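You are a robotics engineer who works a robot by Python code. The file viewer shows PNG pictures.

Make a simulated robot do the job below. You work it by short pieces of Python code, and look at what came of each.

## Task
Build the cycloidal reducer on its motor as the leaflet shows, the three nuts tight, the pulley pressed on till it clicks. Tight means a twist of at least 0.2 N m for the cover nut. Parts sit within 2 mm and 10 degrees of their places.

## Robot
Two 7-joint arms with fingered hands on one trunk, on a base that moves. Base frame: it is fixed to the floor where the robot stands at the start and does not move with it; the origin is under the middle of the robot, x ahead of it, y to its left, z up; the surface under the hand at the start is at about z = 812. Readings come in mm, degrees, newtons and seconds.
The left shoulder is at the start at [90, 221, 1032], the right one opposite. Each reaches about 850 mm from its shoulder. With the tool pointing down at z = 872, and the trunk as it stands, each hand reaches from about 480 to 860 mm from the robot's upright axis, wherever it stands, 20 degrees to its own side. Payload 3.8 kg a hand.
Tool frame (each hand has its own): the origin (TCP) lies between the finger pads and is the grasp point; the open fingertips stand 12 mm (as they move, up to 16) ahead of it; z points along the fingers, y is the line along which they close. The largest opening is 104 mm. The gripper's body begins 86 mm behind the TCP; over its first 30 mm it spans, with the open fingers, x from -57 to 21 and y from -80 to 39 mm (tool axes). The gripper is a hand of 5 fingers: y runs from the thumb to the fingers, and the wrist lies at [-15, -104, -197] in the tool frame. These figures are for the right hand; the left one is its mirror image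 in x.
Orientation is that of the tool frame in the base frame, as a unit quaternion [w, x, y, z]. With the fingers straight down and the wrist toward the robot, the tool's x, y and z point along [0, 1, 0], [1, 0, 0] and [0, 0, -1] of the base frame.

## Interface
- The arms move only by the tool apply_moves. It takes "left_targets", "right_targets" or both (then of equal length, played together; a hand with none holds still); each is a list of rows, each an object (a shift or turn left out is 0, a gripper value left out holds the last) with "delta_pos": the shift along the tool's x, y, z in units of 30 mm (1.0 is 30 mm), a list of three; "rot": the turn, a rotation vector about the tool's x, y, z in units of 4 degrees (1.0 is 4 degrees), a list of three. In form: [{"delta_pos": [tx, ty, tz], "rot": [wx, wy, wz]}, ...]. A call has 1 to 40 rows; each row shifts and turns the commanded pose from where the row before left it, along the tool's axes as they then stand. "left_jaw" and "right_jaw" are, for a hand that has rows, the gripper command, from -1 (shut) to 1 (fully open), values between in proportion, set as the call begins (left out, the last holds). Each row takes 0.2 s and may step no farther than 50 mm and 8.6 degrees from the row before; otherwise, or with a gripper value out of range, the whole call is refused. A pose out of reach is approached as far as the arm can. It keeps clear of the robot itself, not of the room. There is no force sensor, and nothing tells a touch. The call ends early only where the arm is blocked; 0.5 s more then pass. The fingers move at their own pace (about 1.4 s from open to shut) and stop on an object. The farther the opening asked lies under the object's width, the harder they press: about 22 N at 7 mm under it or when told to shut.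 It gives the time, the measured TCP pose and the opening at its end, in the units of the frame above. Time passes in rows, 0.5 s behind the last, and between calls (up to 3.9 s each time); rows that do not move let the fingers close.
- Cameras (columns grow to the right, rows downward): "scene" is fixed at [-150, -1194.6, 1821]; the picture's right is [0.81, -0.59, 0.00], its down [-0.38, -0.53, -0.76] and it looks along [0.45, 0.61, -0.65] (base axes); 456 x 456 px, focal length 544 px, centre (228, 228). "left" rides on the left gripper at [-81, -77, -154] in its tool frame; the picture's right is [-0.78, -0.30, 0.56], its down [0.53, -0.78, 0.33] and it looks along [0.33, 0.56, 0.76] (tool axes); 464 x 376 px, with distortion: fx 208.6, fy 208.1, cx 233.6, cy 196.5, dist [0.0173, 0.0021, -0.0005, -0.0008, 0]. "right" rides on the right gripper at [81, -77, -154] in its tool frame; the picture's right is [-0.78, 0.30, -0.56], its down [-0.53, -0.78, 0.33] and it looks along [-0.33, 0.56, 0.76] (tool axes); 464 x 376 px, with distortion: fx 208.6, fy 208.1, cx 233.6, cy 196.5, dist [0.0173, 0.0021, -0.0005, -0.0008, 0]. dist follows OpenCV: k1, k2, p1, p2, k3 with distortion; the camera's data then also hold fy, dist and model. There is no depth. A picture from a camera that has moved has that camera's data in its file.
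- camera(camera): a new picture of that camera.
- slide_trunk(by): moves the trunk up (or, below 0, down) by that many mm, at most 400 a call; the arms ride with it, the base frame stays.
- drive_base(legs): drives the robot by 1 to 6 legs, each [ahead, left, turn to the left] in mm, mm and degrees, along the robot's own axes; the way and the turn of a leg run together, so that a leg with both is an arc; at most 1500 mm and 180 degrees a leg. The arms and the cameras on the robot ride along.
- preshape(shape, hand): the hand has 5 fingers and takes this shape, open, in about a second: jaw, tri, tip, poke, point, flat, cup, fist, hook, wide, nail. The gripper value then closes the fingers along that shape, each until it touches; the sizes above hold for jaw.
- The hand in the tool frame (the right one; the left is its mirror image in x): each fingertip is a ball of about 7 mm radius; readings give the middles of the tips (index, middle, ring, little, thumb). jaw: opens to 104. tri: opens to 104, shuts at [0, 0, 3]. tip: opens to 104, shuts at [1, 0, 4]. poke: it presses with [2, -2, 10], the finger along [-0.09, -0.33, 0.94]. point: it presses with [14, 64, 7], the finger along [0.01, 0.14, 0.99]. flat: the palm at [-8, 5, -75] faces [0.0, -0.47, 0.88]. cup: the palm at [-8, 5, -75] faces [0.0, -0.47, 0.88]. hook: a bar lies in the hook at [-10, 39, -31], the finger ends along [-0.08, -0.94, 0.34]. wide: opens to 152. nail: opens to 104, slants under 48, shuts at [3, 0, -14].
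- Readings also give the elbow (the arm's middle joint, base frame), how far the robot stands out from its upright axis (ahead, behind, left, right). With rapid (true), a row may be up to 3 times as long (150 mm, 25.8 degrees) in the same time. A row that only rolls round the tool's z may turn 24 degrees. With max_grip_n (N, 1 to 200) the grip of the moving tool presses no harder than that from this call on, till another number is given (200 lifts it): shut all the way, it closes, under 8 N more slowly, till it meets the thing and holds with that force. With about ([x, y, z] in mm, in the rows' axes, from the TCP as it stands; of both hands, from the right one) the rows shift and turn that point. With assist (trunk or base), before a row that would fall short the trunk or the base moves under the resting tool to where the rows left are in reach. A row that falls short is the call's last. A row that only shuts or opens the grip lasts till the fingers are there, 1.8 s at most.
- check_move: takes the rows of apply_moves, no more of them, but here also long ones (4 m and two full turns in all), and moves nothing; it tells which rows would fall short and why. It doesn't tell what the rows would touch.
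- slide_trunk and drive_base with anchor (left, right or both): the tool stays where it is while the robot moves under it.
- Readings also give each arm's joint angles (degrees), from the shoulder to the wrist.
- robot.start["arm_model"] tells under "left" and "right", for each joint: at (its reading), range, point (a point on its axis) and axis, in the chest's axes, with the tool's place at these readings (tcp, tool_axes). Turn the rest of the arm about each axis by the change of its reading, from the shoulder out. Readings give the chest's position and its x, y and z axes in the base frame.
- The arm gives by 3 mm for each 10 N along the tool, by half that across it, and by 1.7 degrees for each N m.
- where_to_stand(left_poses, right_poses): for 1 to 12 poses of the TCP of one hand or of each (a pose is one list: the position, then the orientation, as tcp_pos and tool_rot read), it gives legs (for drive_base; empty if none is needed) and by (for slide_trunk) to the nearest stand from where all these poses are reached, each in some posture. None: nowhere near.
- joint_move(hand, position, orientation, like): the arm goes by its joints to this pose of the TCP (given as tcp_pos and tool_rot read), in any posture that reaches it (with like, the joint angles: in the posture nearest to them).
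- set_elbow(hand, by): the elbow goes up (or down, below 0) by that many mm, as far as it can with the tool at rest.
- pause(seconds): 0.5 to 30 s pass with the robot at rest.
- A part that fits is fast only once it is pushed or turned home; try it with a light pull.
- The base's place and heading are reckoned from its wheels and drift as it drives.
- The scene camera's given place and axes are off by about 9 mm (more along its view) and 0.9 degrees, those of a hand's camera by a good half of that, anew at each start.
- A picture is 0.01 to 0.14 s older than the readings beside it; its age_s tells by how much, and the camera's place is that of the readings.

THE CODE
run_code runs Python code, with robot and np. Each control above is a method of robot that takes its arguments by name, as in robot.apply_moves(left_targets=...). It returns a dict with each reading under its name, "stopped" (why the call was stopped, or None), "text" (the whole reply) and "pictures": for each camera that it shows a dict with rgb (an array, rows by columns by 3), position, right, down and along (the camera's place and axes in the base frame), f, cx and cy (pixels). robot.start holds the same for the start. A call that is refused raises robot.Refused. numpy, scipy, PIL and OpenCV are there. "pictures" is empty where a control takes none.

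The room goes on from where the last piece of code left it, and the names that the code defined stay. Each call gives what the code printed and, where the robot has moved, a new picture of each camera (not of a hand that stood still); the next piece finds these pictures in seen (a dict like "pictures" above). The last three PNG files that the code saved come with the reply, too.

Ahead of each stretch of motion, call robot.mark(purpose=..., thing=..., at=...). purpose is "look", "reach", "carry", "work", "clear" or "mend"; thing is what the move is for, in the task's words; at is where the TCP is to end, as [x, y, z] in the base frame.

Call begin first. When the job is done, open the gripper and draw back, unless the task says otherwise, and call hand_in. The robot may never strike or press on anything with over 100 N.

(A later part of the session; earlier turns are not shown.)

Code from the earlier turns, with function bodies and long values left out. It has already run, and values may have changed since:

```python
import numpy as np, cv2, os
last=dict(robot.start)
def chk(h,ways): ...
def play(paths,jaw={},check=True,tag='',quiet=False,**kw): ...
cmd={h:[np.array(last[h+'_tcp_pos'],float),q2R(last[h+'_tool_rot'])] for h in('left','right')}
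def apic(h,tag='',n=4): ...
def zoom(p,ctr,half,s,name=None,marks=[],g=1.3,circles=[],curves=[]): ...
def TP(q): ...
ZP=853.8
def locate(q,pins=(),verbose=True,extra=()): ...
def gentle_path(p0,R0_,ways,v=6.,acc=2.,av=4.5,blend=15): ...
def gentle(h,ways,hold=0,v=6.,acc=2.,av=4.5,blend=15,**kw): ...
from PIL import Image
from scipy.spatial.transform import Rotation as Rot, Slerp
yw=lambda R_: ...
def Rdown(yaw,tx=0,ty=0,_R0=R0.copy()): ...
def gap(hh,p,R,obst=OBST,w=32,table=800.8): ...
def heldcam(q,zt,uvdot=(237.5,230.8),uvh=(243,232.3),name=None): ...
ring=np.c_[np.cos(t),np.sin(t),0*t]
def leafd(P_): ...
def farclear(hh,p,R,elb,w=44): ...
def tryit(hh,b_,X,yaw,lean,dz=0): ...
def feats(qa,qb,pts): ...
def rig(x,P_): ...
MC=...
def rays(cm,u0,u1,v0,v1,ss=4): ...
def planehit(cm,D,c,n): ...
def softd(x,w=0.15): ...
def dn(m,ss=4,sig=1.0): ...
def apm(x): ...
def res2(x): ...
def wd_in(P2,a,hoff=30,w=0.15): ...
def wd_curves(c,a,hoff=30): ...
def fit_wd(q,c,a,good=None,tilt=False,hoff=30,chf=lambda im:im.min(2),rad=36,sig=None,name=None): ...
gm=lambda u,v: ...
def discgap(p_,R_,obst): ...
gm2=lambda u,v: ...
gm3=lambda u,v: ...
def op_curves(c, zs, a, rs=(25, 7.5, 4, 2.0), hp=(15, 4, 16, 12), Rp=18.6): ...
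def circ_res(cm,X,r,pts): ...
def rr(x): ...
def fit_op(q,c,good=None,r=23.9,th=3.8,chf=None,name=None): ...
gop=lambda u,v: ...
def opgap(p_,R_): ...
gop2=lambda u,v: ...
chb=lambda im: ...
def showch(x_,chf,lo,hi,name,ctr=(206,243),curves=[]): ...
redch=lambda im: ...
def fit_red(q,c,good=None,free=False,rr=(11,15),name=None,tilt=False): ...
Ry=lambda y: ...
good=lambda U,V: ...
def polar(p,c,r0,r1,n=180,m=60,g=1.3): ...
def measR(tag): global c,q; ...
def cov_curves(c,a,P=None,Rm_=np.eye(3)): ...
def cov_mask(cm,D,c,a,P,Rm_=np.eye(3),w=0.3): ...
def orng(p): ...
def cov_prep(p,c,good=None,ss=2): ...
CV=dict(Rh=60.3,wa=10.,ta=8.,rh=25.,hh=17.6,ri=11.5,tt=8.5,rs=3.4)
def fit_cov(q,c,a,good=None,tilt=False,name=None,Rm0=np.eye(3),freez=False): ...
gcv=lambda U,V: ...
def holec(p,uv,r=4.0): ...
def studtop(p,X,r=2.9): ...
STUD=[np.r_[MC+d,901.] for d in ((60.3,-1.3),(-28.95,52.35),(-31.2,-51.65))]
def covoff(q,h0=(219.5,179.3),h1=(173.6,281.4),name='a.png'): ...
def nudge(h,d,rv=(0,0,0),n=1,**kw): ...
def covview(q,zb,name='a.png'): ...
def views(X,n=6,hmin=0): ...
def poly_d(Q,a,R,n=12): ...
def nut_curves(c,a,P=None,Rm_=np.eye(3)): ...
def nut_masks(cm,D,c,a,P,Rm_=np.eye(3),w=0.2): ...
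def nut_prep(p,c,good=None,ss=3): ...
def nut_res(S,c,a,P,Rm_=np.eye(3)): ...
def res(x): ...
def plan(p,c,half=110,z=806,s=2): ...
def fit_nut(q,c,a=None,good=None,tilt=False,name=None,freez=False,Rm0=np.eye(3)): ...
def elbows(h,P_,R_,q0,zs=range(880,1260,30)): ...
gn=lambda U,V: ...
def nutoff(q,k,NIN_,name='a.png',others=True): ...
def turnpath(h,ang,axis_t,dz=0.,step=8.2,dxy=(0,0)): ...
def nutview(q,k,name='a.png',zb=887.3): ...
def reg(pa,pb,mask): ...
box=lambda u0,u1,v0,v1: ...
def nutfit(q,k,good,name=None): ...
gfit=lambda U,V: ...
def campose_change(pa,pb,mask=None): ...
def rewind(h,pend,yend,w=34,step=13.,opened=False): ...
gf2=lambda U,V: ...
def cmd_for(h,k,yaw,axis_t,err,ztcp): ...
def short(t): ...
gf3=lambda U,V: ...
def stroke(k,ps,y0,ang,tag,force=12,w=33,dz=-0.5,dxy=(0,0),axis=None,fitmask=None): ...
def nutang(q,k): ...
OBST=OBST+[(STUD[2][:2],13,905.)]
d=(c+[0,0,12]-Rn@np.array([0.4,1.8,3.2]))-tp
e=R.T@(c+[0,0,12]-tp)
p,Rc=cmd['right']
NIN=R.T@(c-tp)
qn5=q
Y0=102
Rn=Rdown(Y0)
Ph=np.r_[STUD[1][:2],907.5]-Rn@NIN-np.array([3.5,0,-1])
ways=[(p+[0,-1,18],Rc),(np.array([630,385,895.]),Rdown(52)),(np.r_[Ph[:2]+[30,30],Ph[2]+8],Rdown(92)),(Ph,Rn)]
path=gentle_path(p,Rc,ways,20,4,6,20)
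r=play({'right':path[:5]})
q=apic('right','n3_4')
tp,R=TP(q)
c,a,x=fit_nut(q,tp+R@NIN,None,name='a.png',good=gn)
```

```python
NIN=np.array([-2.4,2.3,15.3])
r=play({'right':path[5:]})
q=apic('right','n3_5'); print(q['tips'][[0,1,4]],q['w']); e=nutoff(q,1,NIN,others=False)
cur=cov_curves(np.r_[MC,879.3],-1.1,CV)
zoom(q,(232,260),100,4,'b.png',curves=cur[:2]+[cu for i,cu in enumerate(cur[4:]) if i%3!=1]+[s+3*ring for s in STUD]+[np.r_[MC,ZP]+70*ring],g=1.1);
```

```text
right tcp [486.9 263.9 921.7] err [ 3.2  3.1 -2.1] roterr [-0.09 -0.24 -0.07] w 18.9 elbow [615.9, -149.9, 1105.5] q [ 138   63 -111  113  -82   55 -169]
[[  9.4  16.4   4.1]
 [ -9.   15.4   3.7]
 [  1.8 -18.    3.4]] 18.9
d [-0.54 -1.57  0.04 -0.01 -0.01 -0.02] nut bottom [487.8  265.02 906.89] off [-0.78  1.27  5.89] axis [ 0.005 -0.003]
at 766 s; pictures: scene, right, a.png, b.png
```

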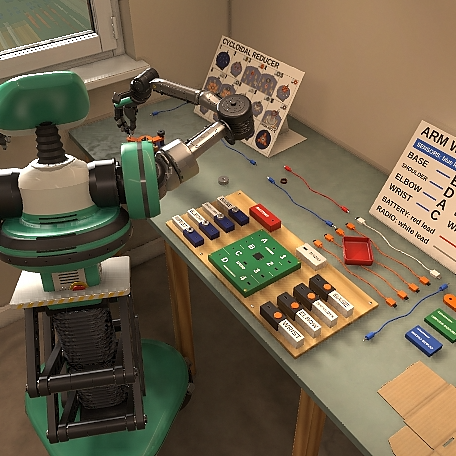

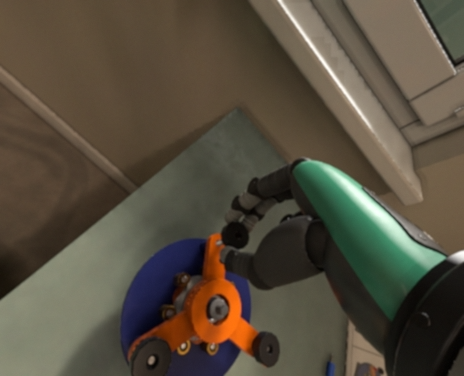

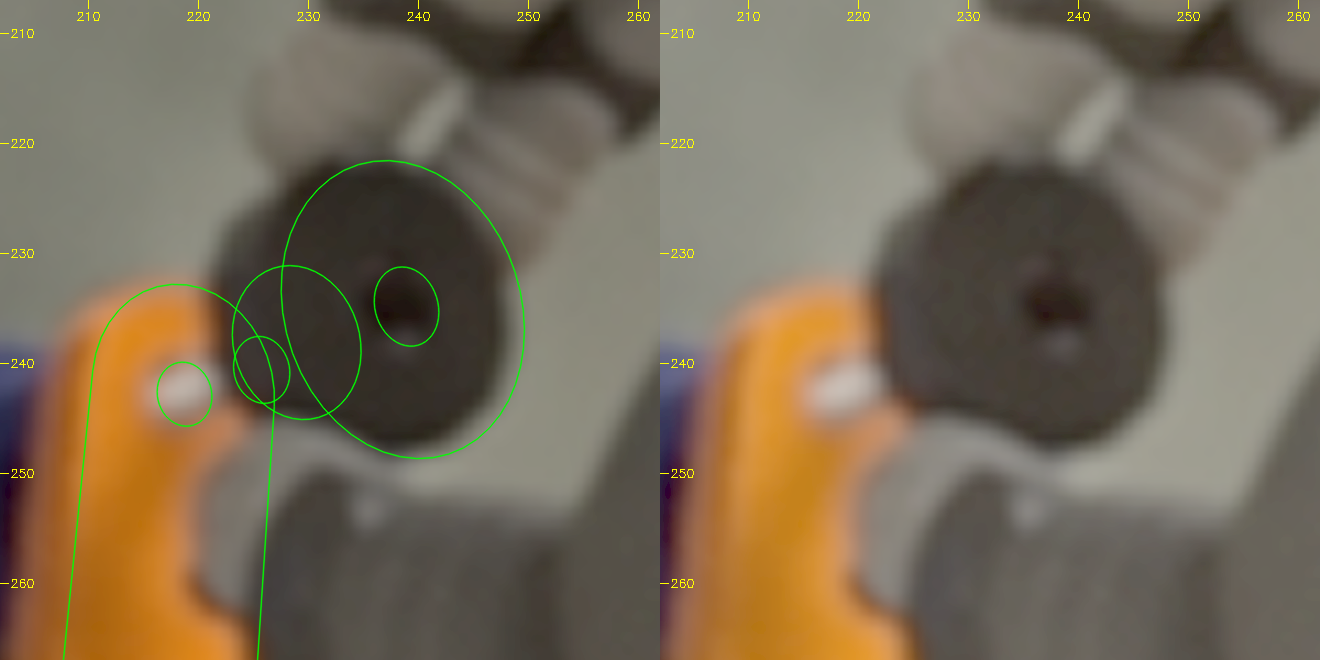

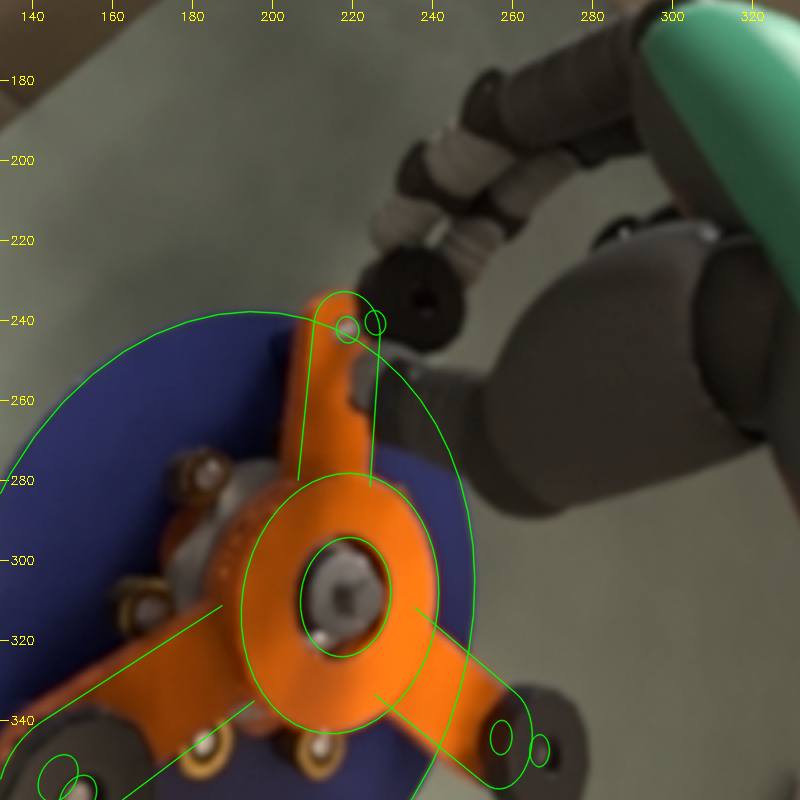

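```python
NIN=np.array([-1.0,1.9,15.3])
nudge('right',[1.3,-0.5,-3.0],n=2)
q=apic('right','n3_6'); print(q['tips'][[0,1,4]],q['w']); e=nutoff(q,1,NIN,others=False)
```

```text
right tcp [489.1 263.9 919.2] err [ 4.1  3.6 -1.6] roterr [-0.09 -0.24 -0.07] w 19.6 elbow [615.3, -152.1, 1105.0] q [ 138   63 -112  113  -82   55 -169]
[[  9.2  17.8   4.7]
 [ -9.   15.4   3.7]
 [  0.5 -16.6   3. ]] 19.6
d [-0.93 -1.79 -0.34 -0.01 -0.   -0.02] nut bottom [488.71 263.49 904.52] off [ 0.12 -0.26  3.52] axis [ 0.004 -0.003]
at 767 s; pictures: scene, a.png
```

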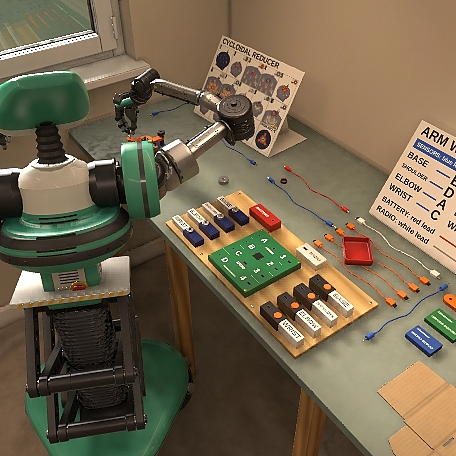

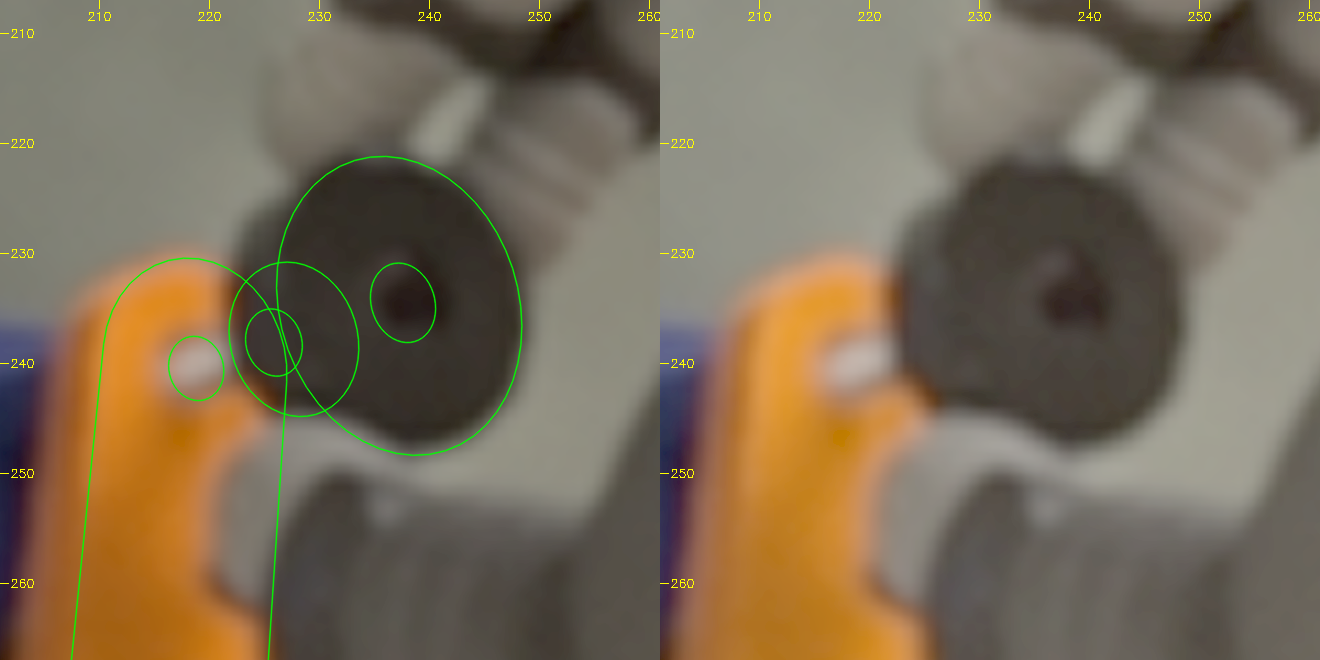

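```python
NIN=np.array([-1.5,2.1,15.3])
nudge('right',[-0.5,0.3,-8.0],n=3)
q=apic('right','n3_7'); print(q['tips'][[0,1,4]],q['w']); e=nutoff(q,1,NIN,others=False)
```

```text
right tcp [487.7 262.9 911.5] err [ 3.2  2.3 -1.3] roterr [-0.09 -0.24 -0.07] w 18.3 elbow [613.7, -153.1, 1106.0] q [ 140   63 -114  114  -81   53 -169]
[[  8.5  16.1   3.9]
 [ -9.   17.7   3.6]
 [ -0.9 -17.5   3.2]] 18.3
d [-0.54 -0.68  0.08 -0.01 -0.04 -0.02] nut bottom [488.58 264.14 896.42] off [-0.    0.39 -4.58] axis [ 0.004 -0.003]
at 768 s; pictures: scene, right, a.png
```

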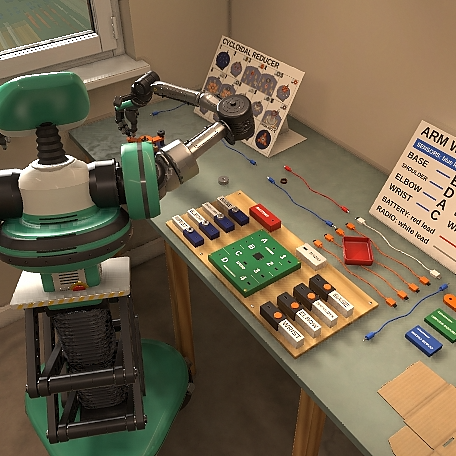

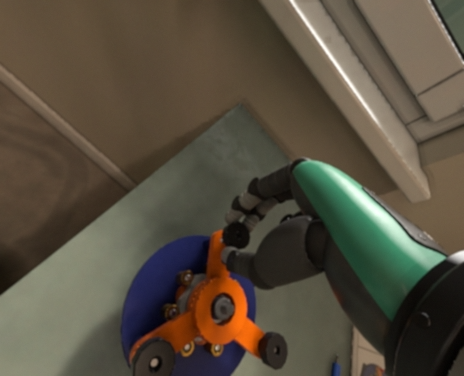

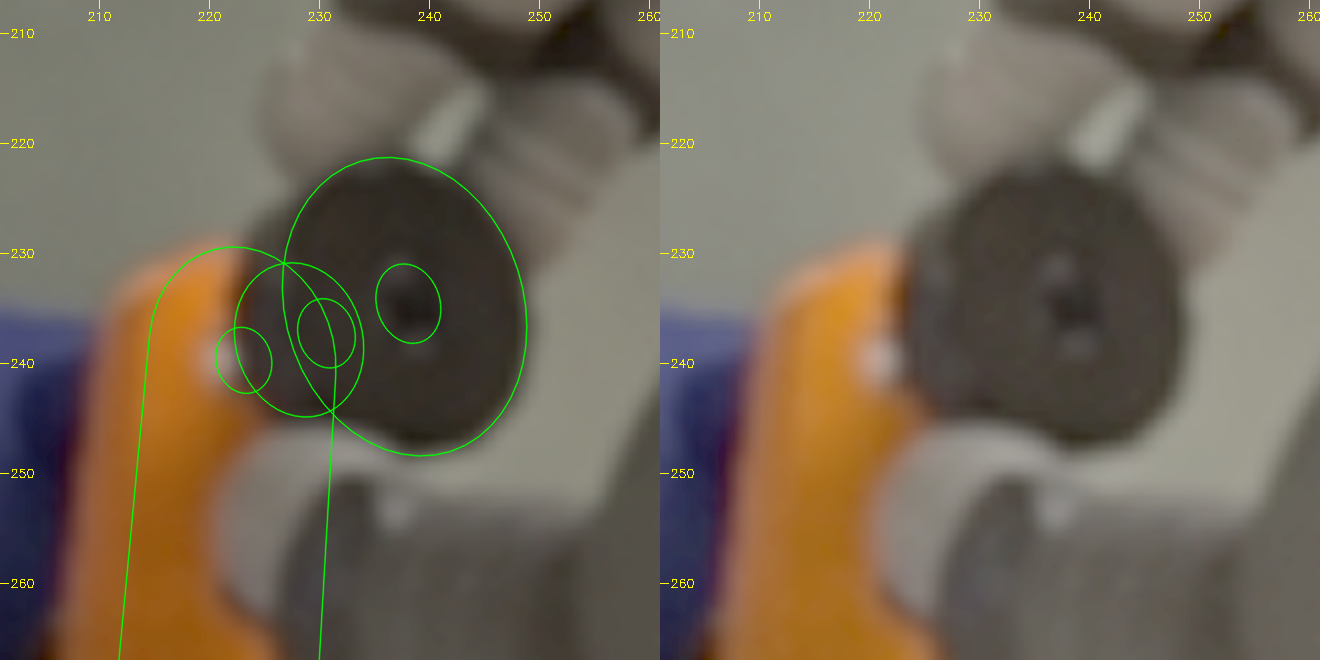

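```python
nudge('right',[0,-0.2,-7.0],n=3)
q=apic('right','n3_8'); e=nutoff(q,1,NIN,others=False,name='b.png'); print(nutang(q,1))
robot.mark(purpose='work',thing='third nut',at=[489,264,903])
PS=cmd['right'][0].copy()
path=turnpath('right',-240,NIN,dz=-0.8); print(len(path),[min(round(gap('right',p_+[0,0,-2],R_,[ob],w=33),1) for p_,R_ in path) for ob in OBST])
r=play({'right':path},max_grip_n=10,jaw={'right':10})
q=apic('right','n3_9'); nutview(q,1); print(nutang(q,1))
```

```text
right tcp [488.7 263.3 904.1] err [ 4.2  2.9 -1.7] roterr [ 0.04 -0.34 -0.07] w 17.1 elbow [614.9, -154.1, 1101.4] q [ 139   63 -115  114  -82   52 -168]
d [-0.93 -0.9   0.83 -0.01 -0.06 -0.02] nut bottom [488.84 264.23 889.26] off [  0.25   0.48 -11.74] axis [ 0.007 -0.001]
[(np.float64(890.66), np.float64(0.8)), (np.float64(890.85), np.float64(1.4))]
31 [np.float64(33.5), np.float64(18.6), np.float64(66.7), np.float64(17.3), np.float64(64.5), np.float64(58.8), np.float64(10.3), np.float64(57.0), np.float64(4.1), np.float64(15.9), np.float64(48.6), np.float64(88.7), np.float64(46.0)]
right tcp [491.  264.9 905.3] err [3.  1.8 0.3] roterr [-0.21  0.09 -0.16] w 18.8 elbow [531.8, 22.2, 1138.0] q [ 134   24 -129   62  -28  106   50]
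stud axis in tool [-1.16  1.68 17.43] yaw -138.1 tips [[8.9, 15.4, 4.1], [-9.6, 15.3, 3.8], [-0.2, -16.6, 3.3]] 18.8
[(np.float64(890.93), np.float64(0.4)), (np.float64(890.79), np.float64(4.8))]
at 775 s; pictures: scene, right, b.png, a.png
```

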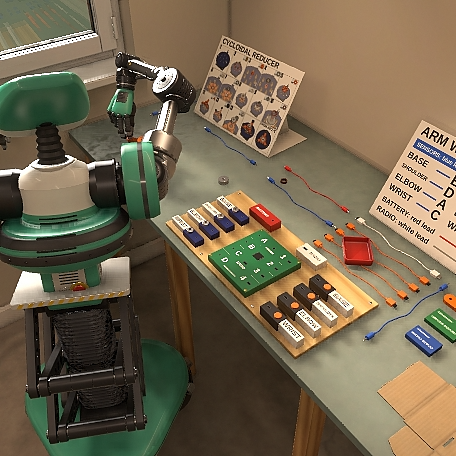

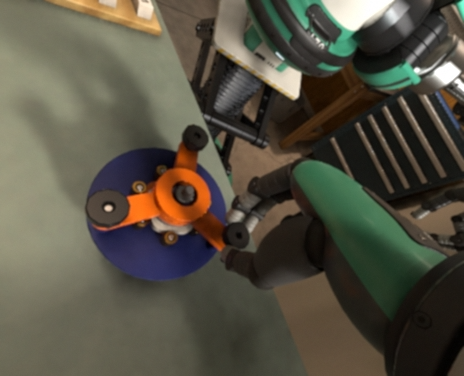

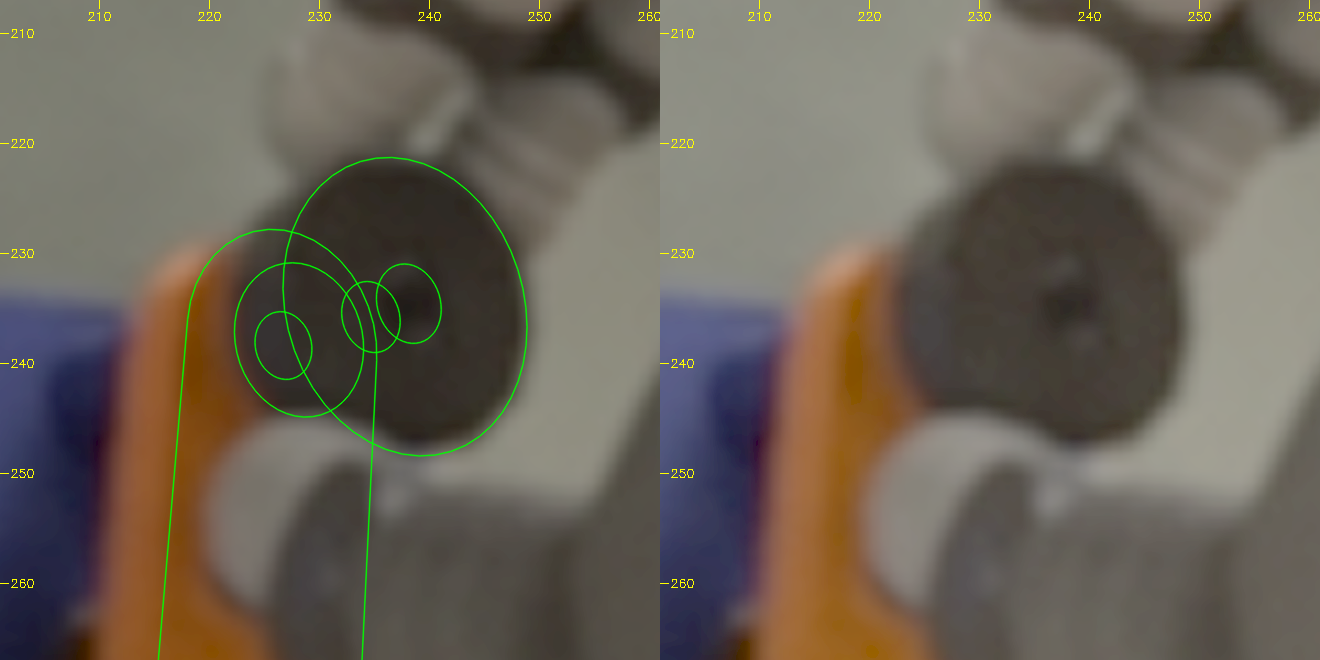

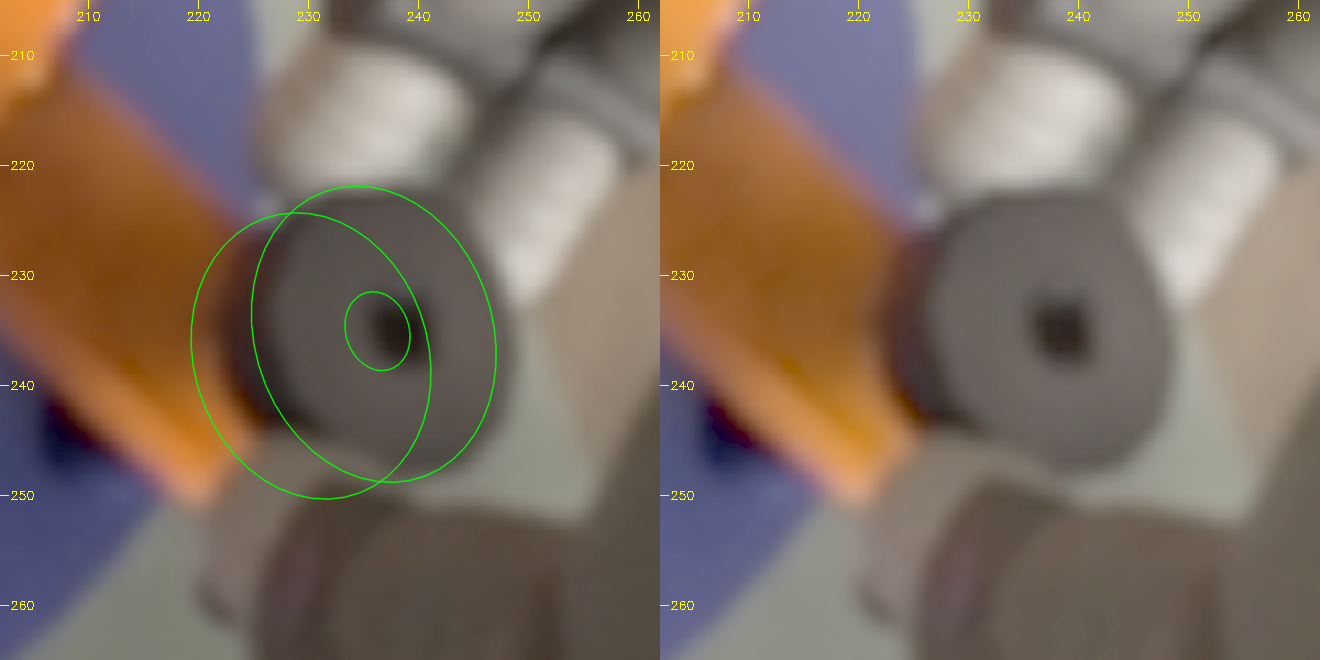

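```python
def stroke(k,ps,y0,ang,tag,force=12,w=33,dz=-0.5,dxy=(0,0),axis=None):
    r=rewind('right',ps,y0,w=w)
    assert r is not None and not r['stopped'] and last['right_elbow'][2]>990
    q=apic('right',tag+'o',n=2); locate(q,verbose=False); tp,R=TP(q); print('   open: axis',(R.T@(np.r_[STUD[k][:2],887.3]-tp)).round(1),nutang(q,k))
    play({'right':[tuple(cmd['right'])]},jaw={'right':8},check=False,max_grip_n=force,quiet=True)
    r=play({'right':turnpath('right',ang,NIN if axis is None else axis,dz=dz,dxy=dxy)}); assert r is not None and not r['stopped']
    q=apic('right',tag); nutview(q,k); print('   ->',nutang(q,k)); return q
print(PS); PS=PS+[0.2,0.2,-1.0]; qs=[]
for i in range(3):
    q=stroke(1,PS-[0,0,0.65*i],Y0,-240,'n3_s%d'%(i+2),axis=np.array([-1.2,2.0,15])); qs.append(q)
    if abs(q['tips'][4][0])>2.5: break
Image.fromarray(np.hstack([zoom(q_,(236,235),30,7,g=1.8) for q_ in qs])).save('b.png')
```

```text
[484.45085225 260.44333215 905.83478283]
right tcp [488.5 263.8 904.6] err [ 3.8  3.2 -0.2] roterr [-0.1  -0.13 -0.29] w 33.7 elbow [617.8, -151.8, 1100.9] q [ 142   63 -116  115  -82   52 -168]
   open: axis [-1.9  1.7 17.9] [(np.float64(889.95), np.float64(4.1)), (np.float64(890.14), np.float64(4.5))]
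right tcp [492.5 263.4 904.1] err [ 4.8  0.1 -0.2] roterr [-0.45 -0.17 -0.05] w 20.8 elbow [528.6, 20.2, 1139.8] q [ 135   24 -130   62  -27  106   49]
stud axis in tool [-2.59  2.9  17.1 ] yaw -138.0 tips [[9.4, 15.8, 4.0], [-10.0, 17.8, 3.8], [0.5, -16.2, 2.6]] 20.8
   -> [(np.float64(890.26), np.float64(0.0)), (np.float64(890.05), np.float64(29.5))]
right tcp [489.  262.5 904.1] err [ 4.3  1.9 -0.1] roterr [0.   0.   0.17] w 34.9 elbow [615.5, -151.2, 1102.2] q [ 138   63 -114  114  -82   52 -169]
   open: axis [-1.8  1.6 16.9] [(np.float64(889.33), np.float64(2.5)), (np.float64(889.45), np.float64(3.0))]
right tcp [491.7 265.6 904.7] err [4.  2.3 1. ] roterr [-0.09 -0.21 -0.05] w 20.7 elbow [530.8, 20.6, 1140.4] q [ 134   24 -129   62  -27  106   49]
stud axis in tool [-1.93  2.05 17.23] yaw -138.1 tips [[9.3, 16.3, 5.1], [-9.1, 16.8, 3.7], [-1.1, -17.4, 1.7]] 20.7
   -> [(np.float64(889.65), np.float64(1.9)), (np.float64(889.39), np.float64(3.1))]
right tcp [490.3 262.8 904.7] err [5.6 2.2 1.2] roterr [ 0.02 -0.23  0.29] w 35.0 elbow [617.0, -153.0, 1104.1] q [ 138   63 -114  114  -82   52 -169]
   open: axis [-1.2  2.  17.6] [(np.float64(888.85), np.float64(4.7)), (np.float64(889.04), np.float64(5.4))]
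right tcp [491.2 266.3 904.2] err [3.5 3.  1.2] roterr [-0.26 -0.01 -0.16] w 18.7 elbow [531.5, 21.9, 1136.8] q [ 134   23 -129   61  -27  106   49]
stud axis in tool [-1.14  2.78 17.24] yaw -138.1 tips [[9.3, 16.7, 4.5], [-8.7, 17.8, 3.8], [0.9, -16.3, 2.5]] 18.7
   -> [(np.float64(888.79), np.float64(0.8)), (np.float64(888.76), np.float64(28.6))]
at 818 s; pictures: scene, a.png, b.png
```

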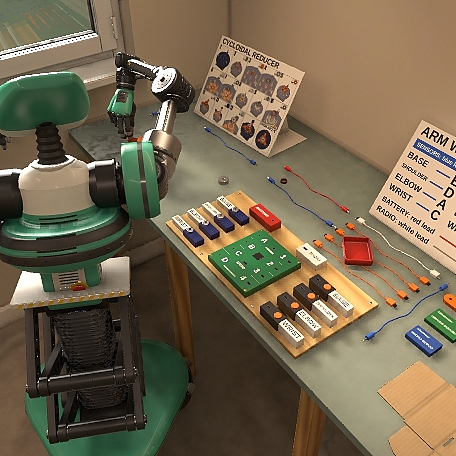

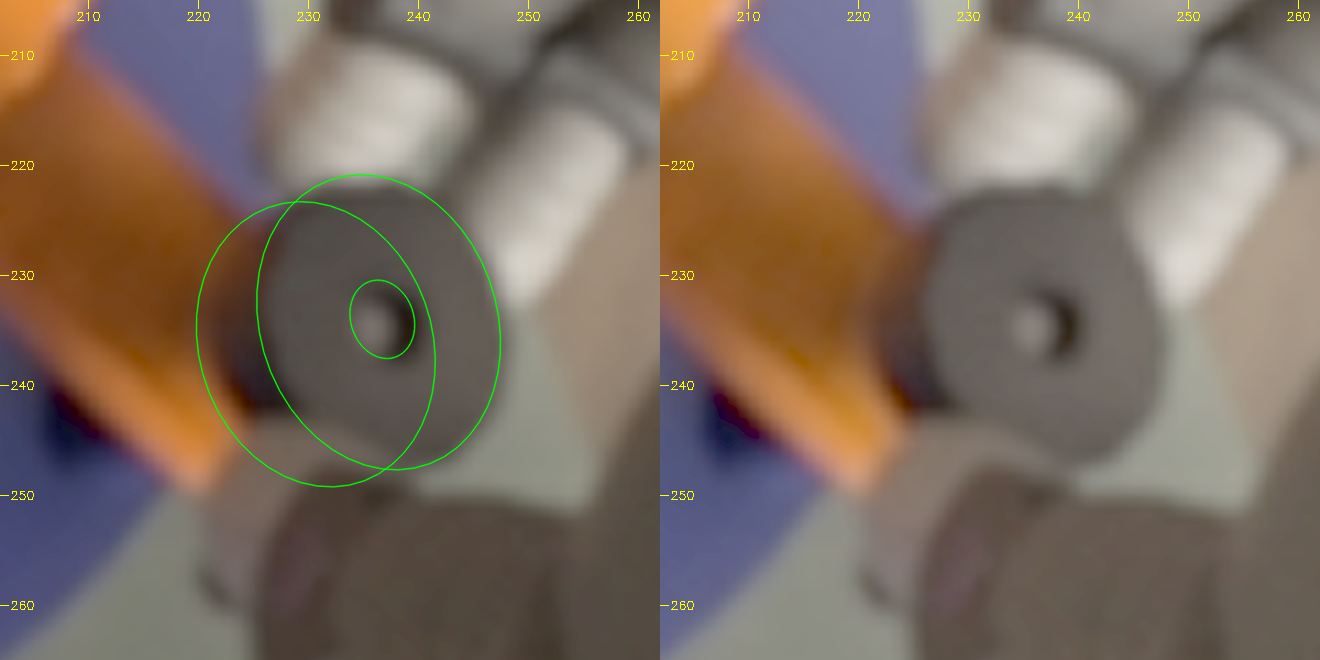

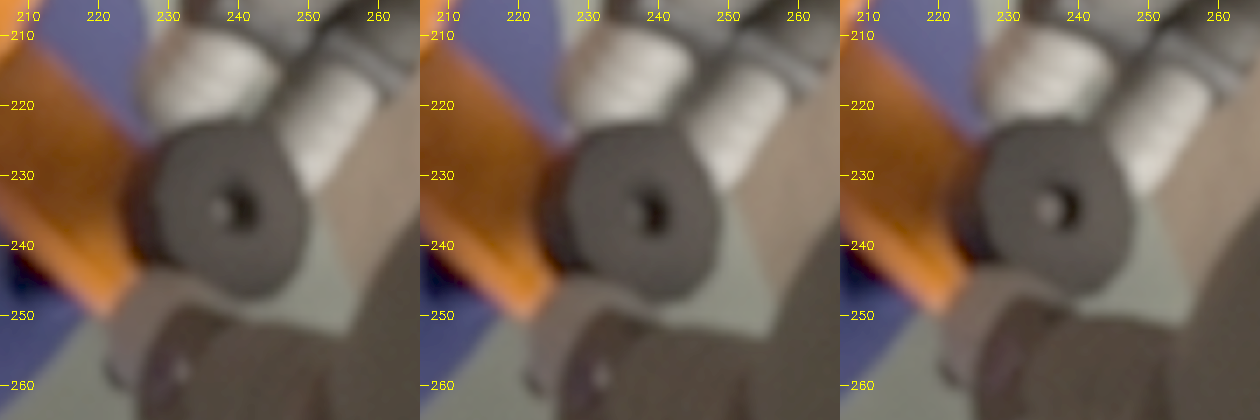

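```python
AX=np.array([-1.3,2.1,15])
q=stroke(1,np.array([484.6,260.6,901.3]),Y0,-150,'n3_s5',force=14,dz=-0.3,axis=AX)
```

```text
right tcp [488.1 262.9 902.8] err [3.5 2.3 1.5] roterr [ 0.01 -0.11  0.29] w 32.4 elbow [617.2, -153.0, 1101.0] q [ 140   63 -115  114  -82   52 -169]
   open: axis [-1.1  1.6 15.8] [(np.float64(888.11), np.float64(2.6)), (np.float64(888.24), np.float64(2.3))]
right tcp [489.3 267.4 902.7] err [4.3 2.  1.7] roterr [-0.09 -0.4   0.2 ] w 19.4 elbow [507.9, 27.1, 1163.4] q [ 139   19 -123   82  -69  111  -20]
stud axis in tool [-1.85  0.81 15.54] yaw -47.8 tips [[8.7, 16.0, 3.9], [-8.8, 17.0, 4.2], [-0.3, -16.1, 2.5]] 19.4
   -> [(np.float64(889.22), np.float64(26.1)), (np.float64(889.57), np.float64(28.1))]
at 829 s; pictures: scene, right, a.png
```

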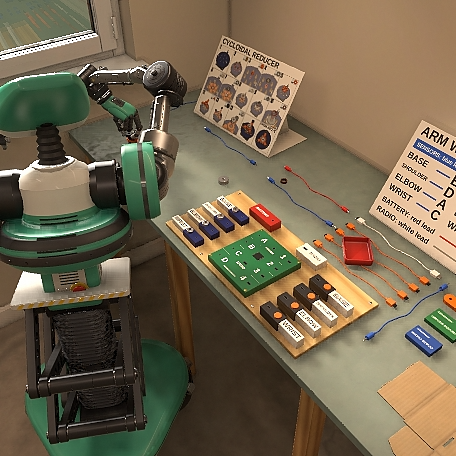

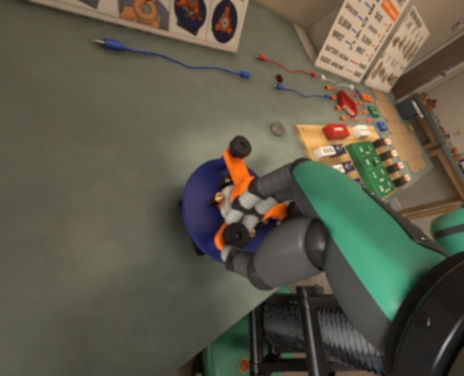

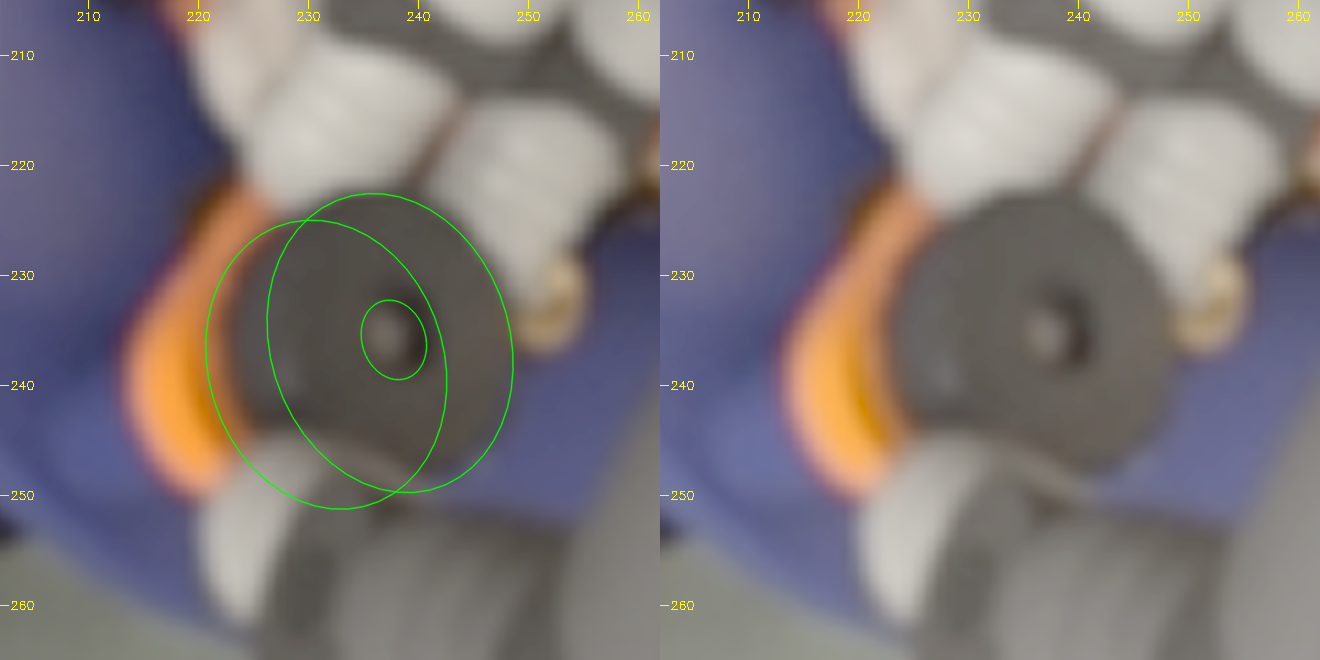

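```python
r=play({'right':turnpath('right',-35,AX,dz=-0.2,step=7,dxy=(-0.3,-0.3))},jaw={'right':0},max_grip_n=200)
q=apic('right','n3_s5b'); nutview(q,1); print(nutang(q,1))
```

```text
right tcp [489.8 266.2 903. ] err [3.6 1.3 2.2] roterr [-0.32 -0.48  0.45] w 17.6 elbow [495.4, 45.5, 1149.8] q [ 136   15 -128   66  -50  115    4]
stud axis in tool [-2.97  1.81 15.03] yaw -82.5 tips [[8.3, 14.8, 2.8], [-8.8, 17.0, 4.2], [-2.9, -15.4, 2.4]] 17.6
[(np.float64(887.4), np.float64(5.7)), (np.float64(887.69), np.float64(6.2))]
at 831 s; pictures: scene, right, a.png
```

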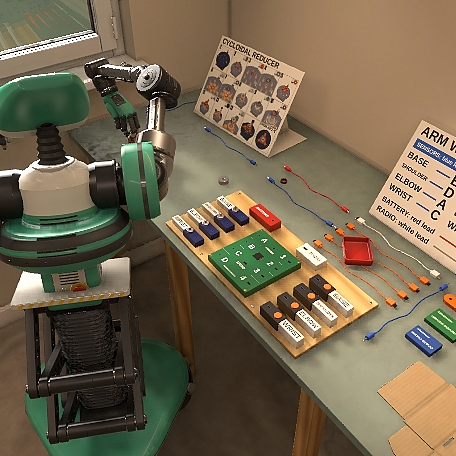

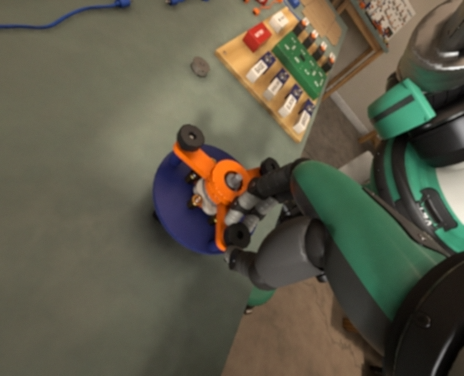

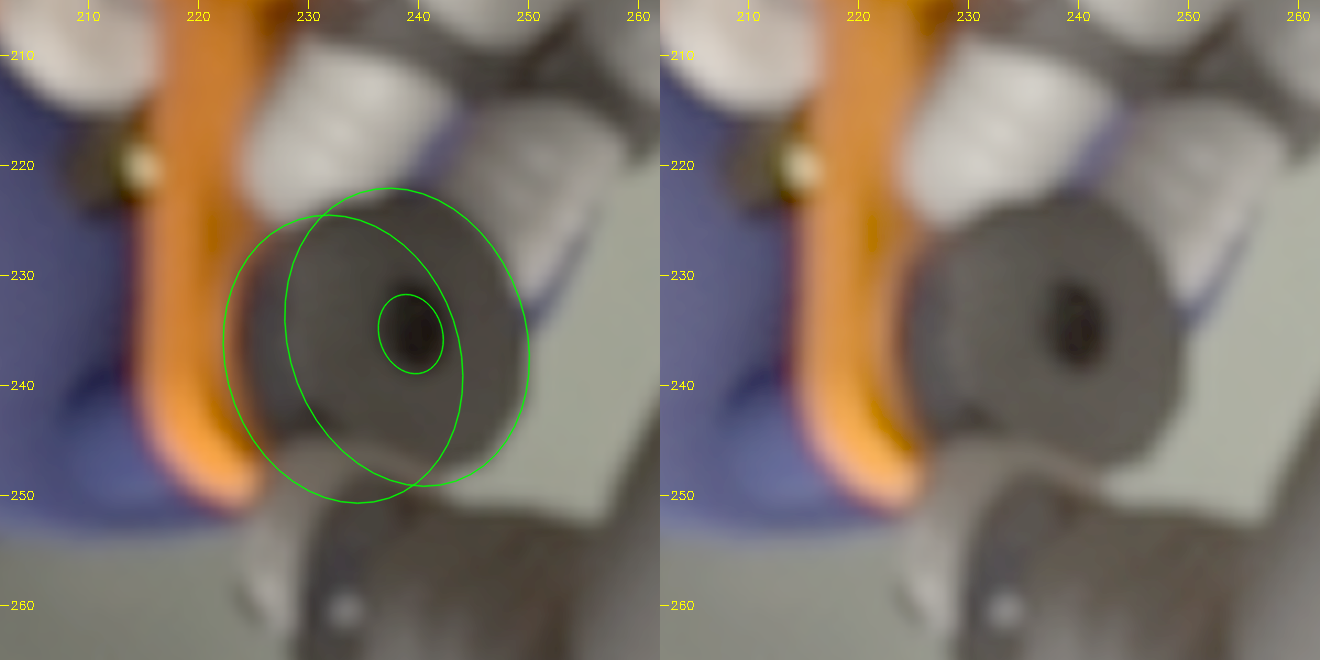

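```python
R=cmd['right'][1]; dd=R@np.array([-1.3,0,0])
r=play({'right':turnpath('right',-20,AX,dz=-0.2,step=6,dxy=dd[:2])})
q=apic('right','n3_s5c'); nutview(q,1); print(nutang(q,1))
```

```text
right tcp [493.1 266.4 901.4] err [7.5 2.2 0.8] roterr [-0.27 -0.32  0.14] w 17.4 elbow [503.0, 48.2, 1141.1] q [ 134   16 -129   60  -40  115   19]
stud axis in tool [-3.86  2.04 14.97] yaw -102.8 tips [[7.8, 14.7, 2.9], [-7.4, 17.7, 4.4], [3.5, -15.4, 1.9]] 17.4
[(np.float64(887.69), np.float64(17.2)), (np.float64(888.05), np.float64(19.3))]
at 832 s; pictures: scene, right, a.png
```

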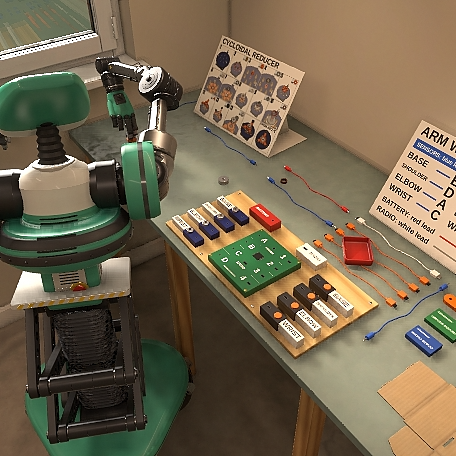

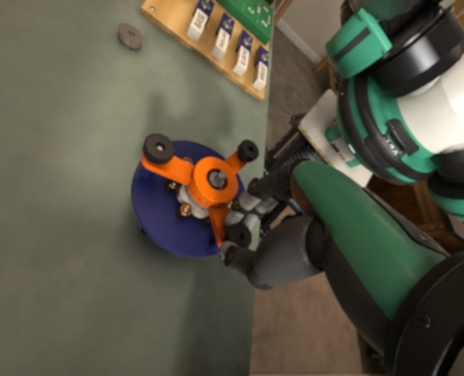

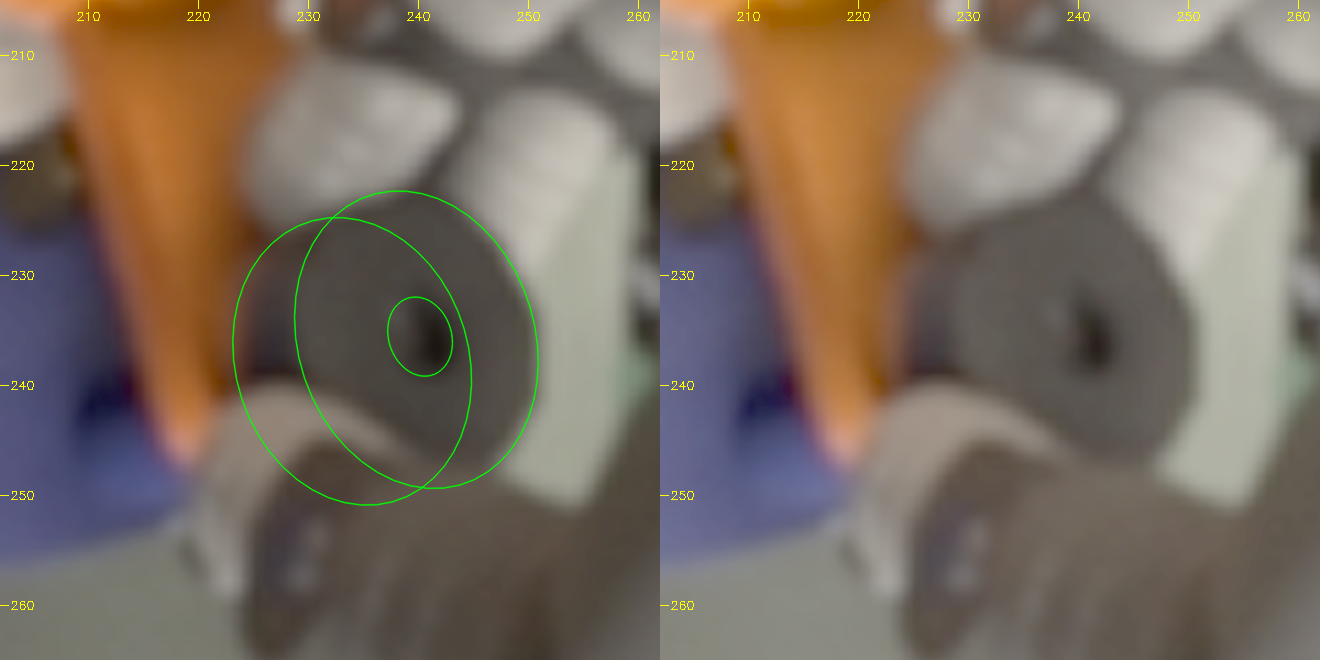

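```python
qa=q
r=play({'right':[tuple(cmd['right'])]},jaw={'right':35},check=False)
q=apic('right','n3_s5d'); nutview(q,1); d=campose_change(qa,q); print('lateral in tool',(TP(q)[1].T@d[:3]).round(2),'twist about',round(-d[5]/1.7,2),nutang(q,1))
```

```text
right tcp [490.6 267.4 902.3] err [5.  3.2 1.7] roterr [-0.14 -0.21  0.14] w 34.8 elbow [502.3, 43.1, 1141.9] q [ 134   16 -129   60  -40  115   19]
stud axis in tool [-1.98  2.73 14.9 ] yaw -102.8 tips [[8.9, 24.8, 3.6], [-8.0, 25.4, 3.8], [-0.3, -25.7, 3.5]] 34.8
n 113 hand moved [-1.63  1.16  0.26] turned [ 0.221  0.161 -0.086] med 0.11
lateral in tool [-1.85 -0.77 -0.27] twist about 0.05 [(np.float64(887.75), np.float64(21.9)), (np.float64(887.94), np.float64(23.0))]
at 834 s; pictures: scene, right, a.png
```

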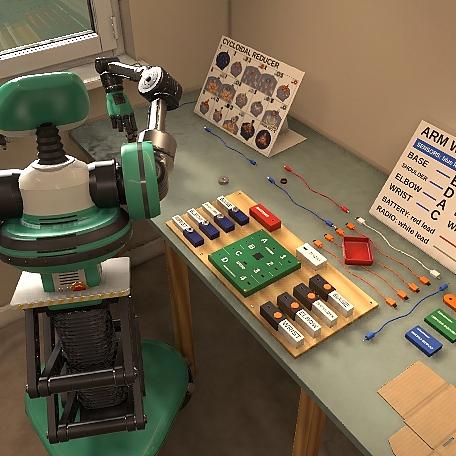

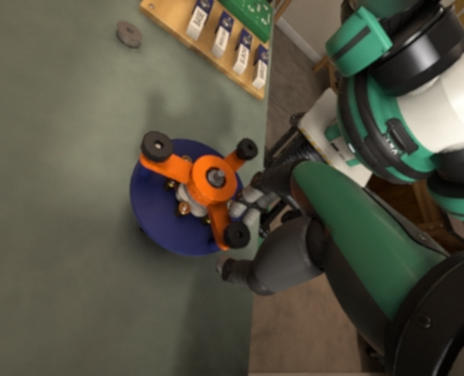

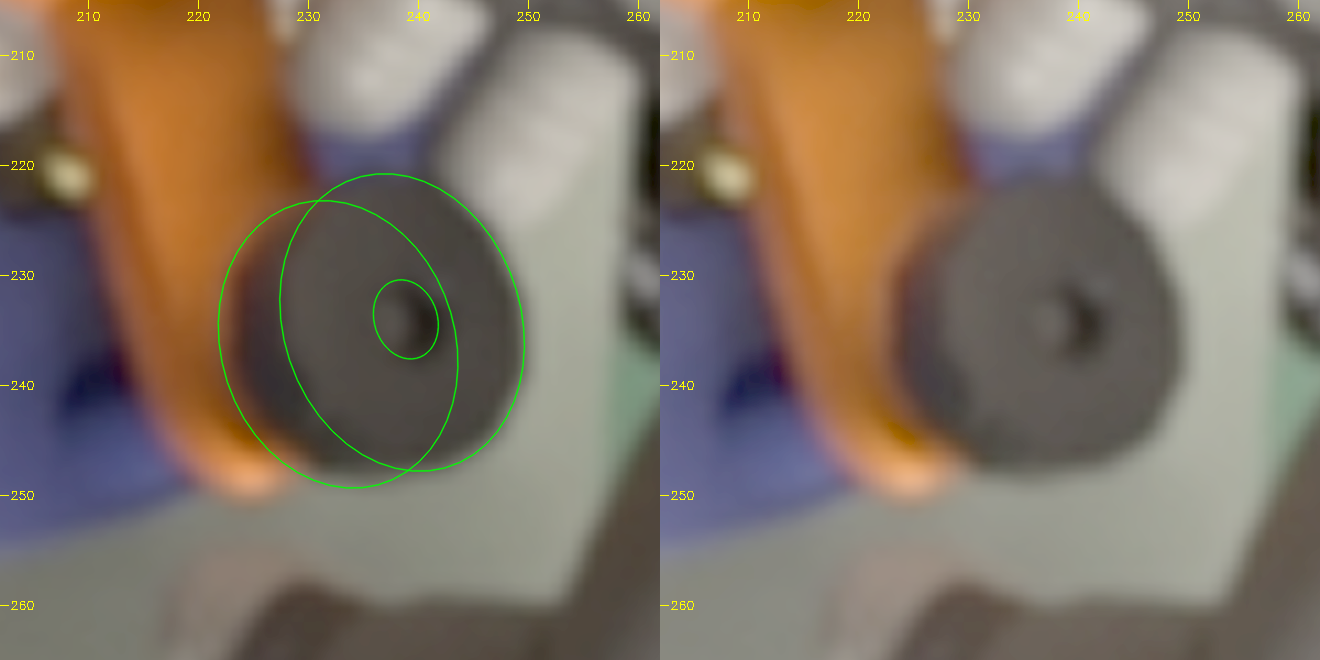

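```python
def final_grip(k,back,tag,tgt=np.array([-1.0,2.2])):
    tp,R=TP(q); p,Rc=cmd['right']; Rn=Rot.from_rotvec([0,0,np.radians(back)]).as_matrix()@Rc
    pe=np.r_[STUD[k][:2]-(Rn@np.r_[tgt,0])[:2],902.2]-(tp-p)
    n=max(1,int(np.ceil(back/7))); play({'right':[(p+(pe-p)*i/n,Rot.from_rotvec([0,0,np.radians(back*i/n)]).as_matrix()@Rc) for i in range(1,n+1)]})
    q_=apic('right',tag); nutview(q_,k,'b.png'); print(nutang(q_,k)); tp,R=TP(q_); ax=R.T@(STUD[k]-tp); ax[2]=15; return q_,ax
q,ax=final_grip(1,14,'n3_f1')
if abs(ax[0]+1)<1.3:
    r=play({'right':[tuple(cmd['right'])]},jaw={'right':0},check=False,max_grip_n=200)
    r=play({'right':turnpath('right',-24,ax,dz=0,step=6)})
    q=apic('right','n3_f2'); nutview(q,1); print(nutang(q,1))
```

```text
right tcp [488.6 267.  902.9] err [4.5 2.8 2.3] roterr [-0.11 -0.23  0.26] w 34.3 elbow [499.1, 46.7, 1148.9] q [ 135   15 -128   64  -47  115    8]
stud axis in tool [-0.56  1.95 15.07] yaw -88.8 tips [[8.9, 24.8, 3.6], [-8.0, 25.4, 3.8], [-0.3, -25.7, 3.5]] 34.3
[(np.float64(888.03), np.float64(25.0)), (np.float64(888.14), np.float64(25.0))]
right tcp [488.5 267.4 902.4] err [4.4 3.2 1.8] roterr [-0.23 -0.23  0.15] w 16.7 elbow [497.6, 46.9, 1144.0] q [ 135   15 -128   64  -47  115    8]
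right tcp [488.9 266.7 902.4] err [4.1 2.9 1.8] roterr [-0.25 -0.07  0.51] w 16.0 elbow [508.1, 44.0, 1142.9] q [ 132   17 -129   59  -36  113   27]
stud axis in tool [-0.23  1.83 14.72] yaw -112.4 tips [[9.2, 16.6, 3.7], [-8.0, 16.2, 4.4], [-4.4, -14.7, 2.1]] 16.0
[(np.float64(888.09), np.float64(21.6)), (np.float64(888.11), np.float64(21.5))]
at 838 s; pictures: scene, right, b.png, a.png
```

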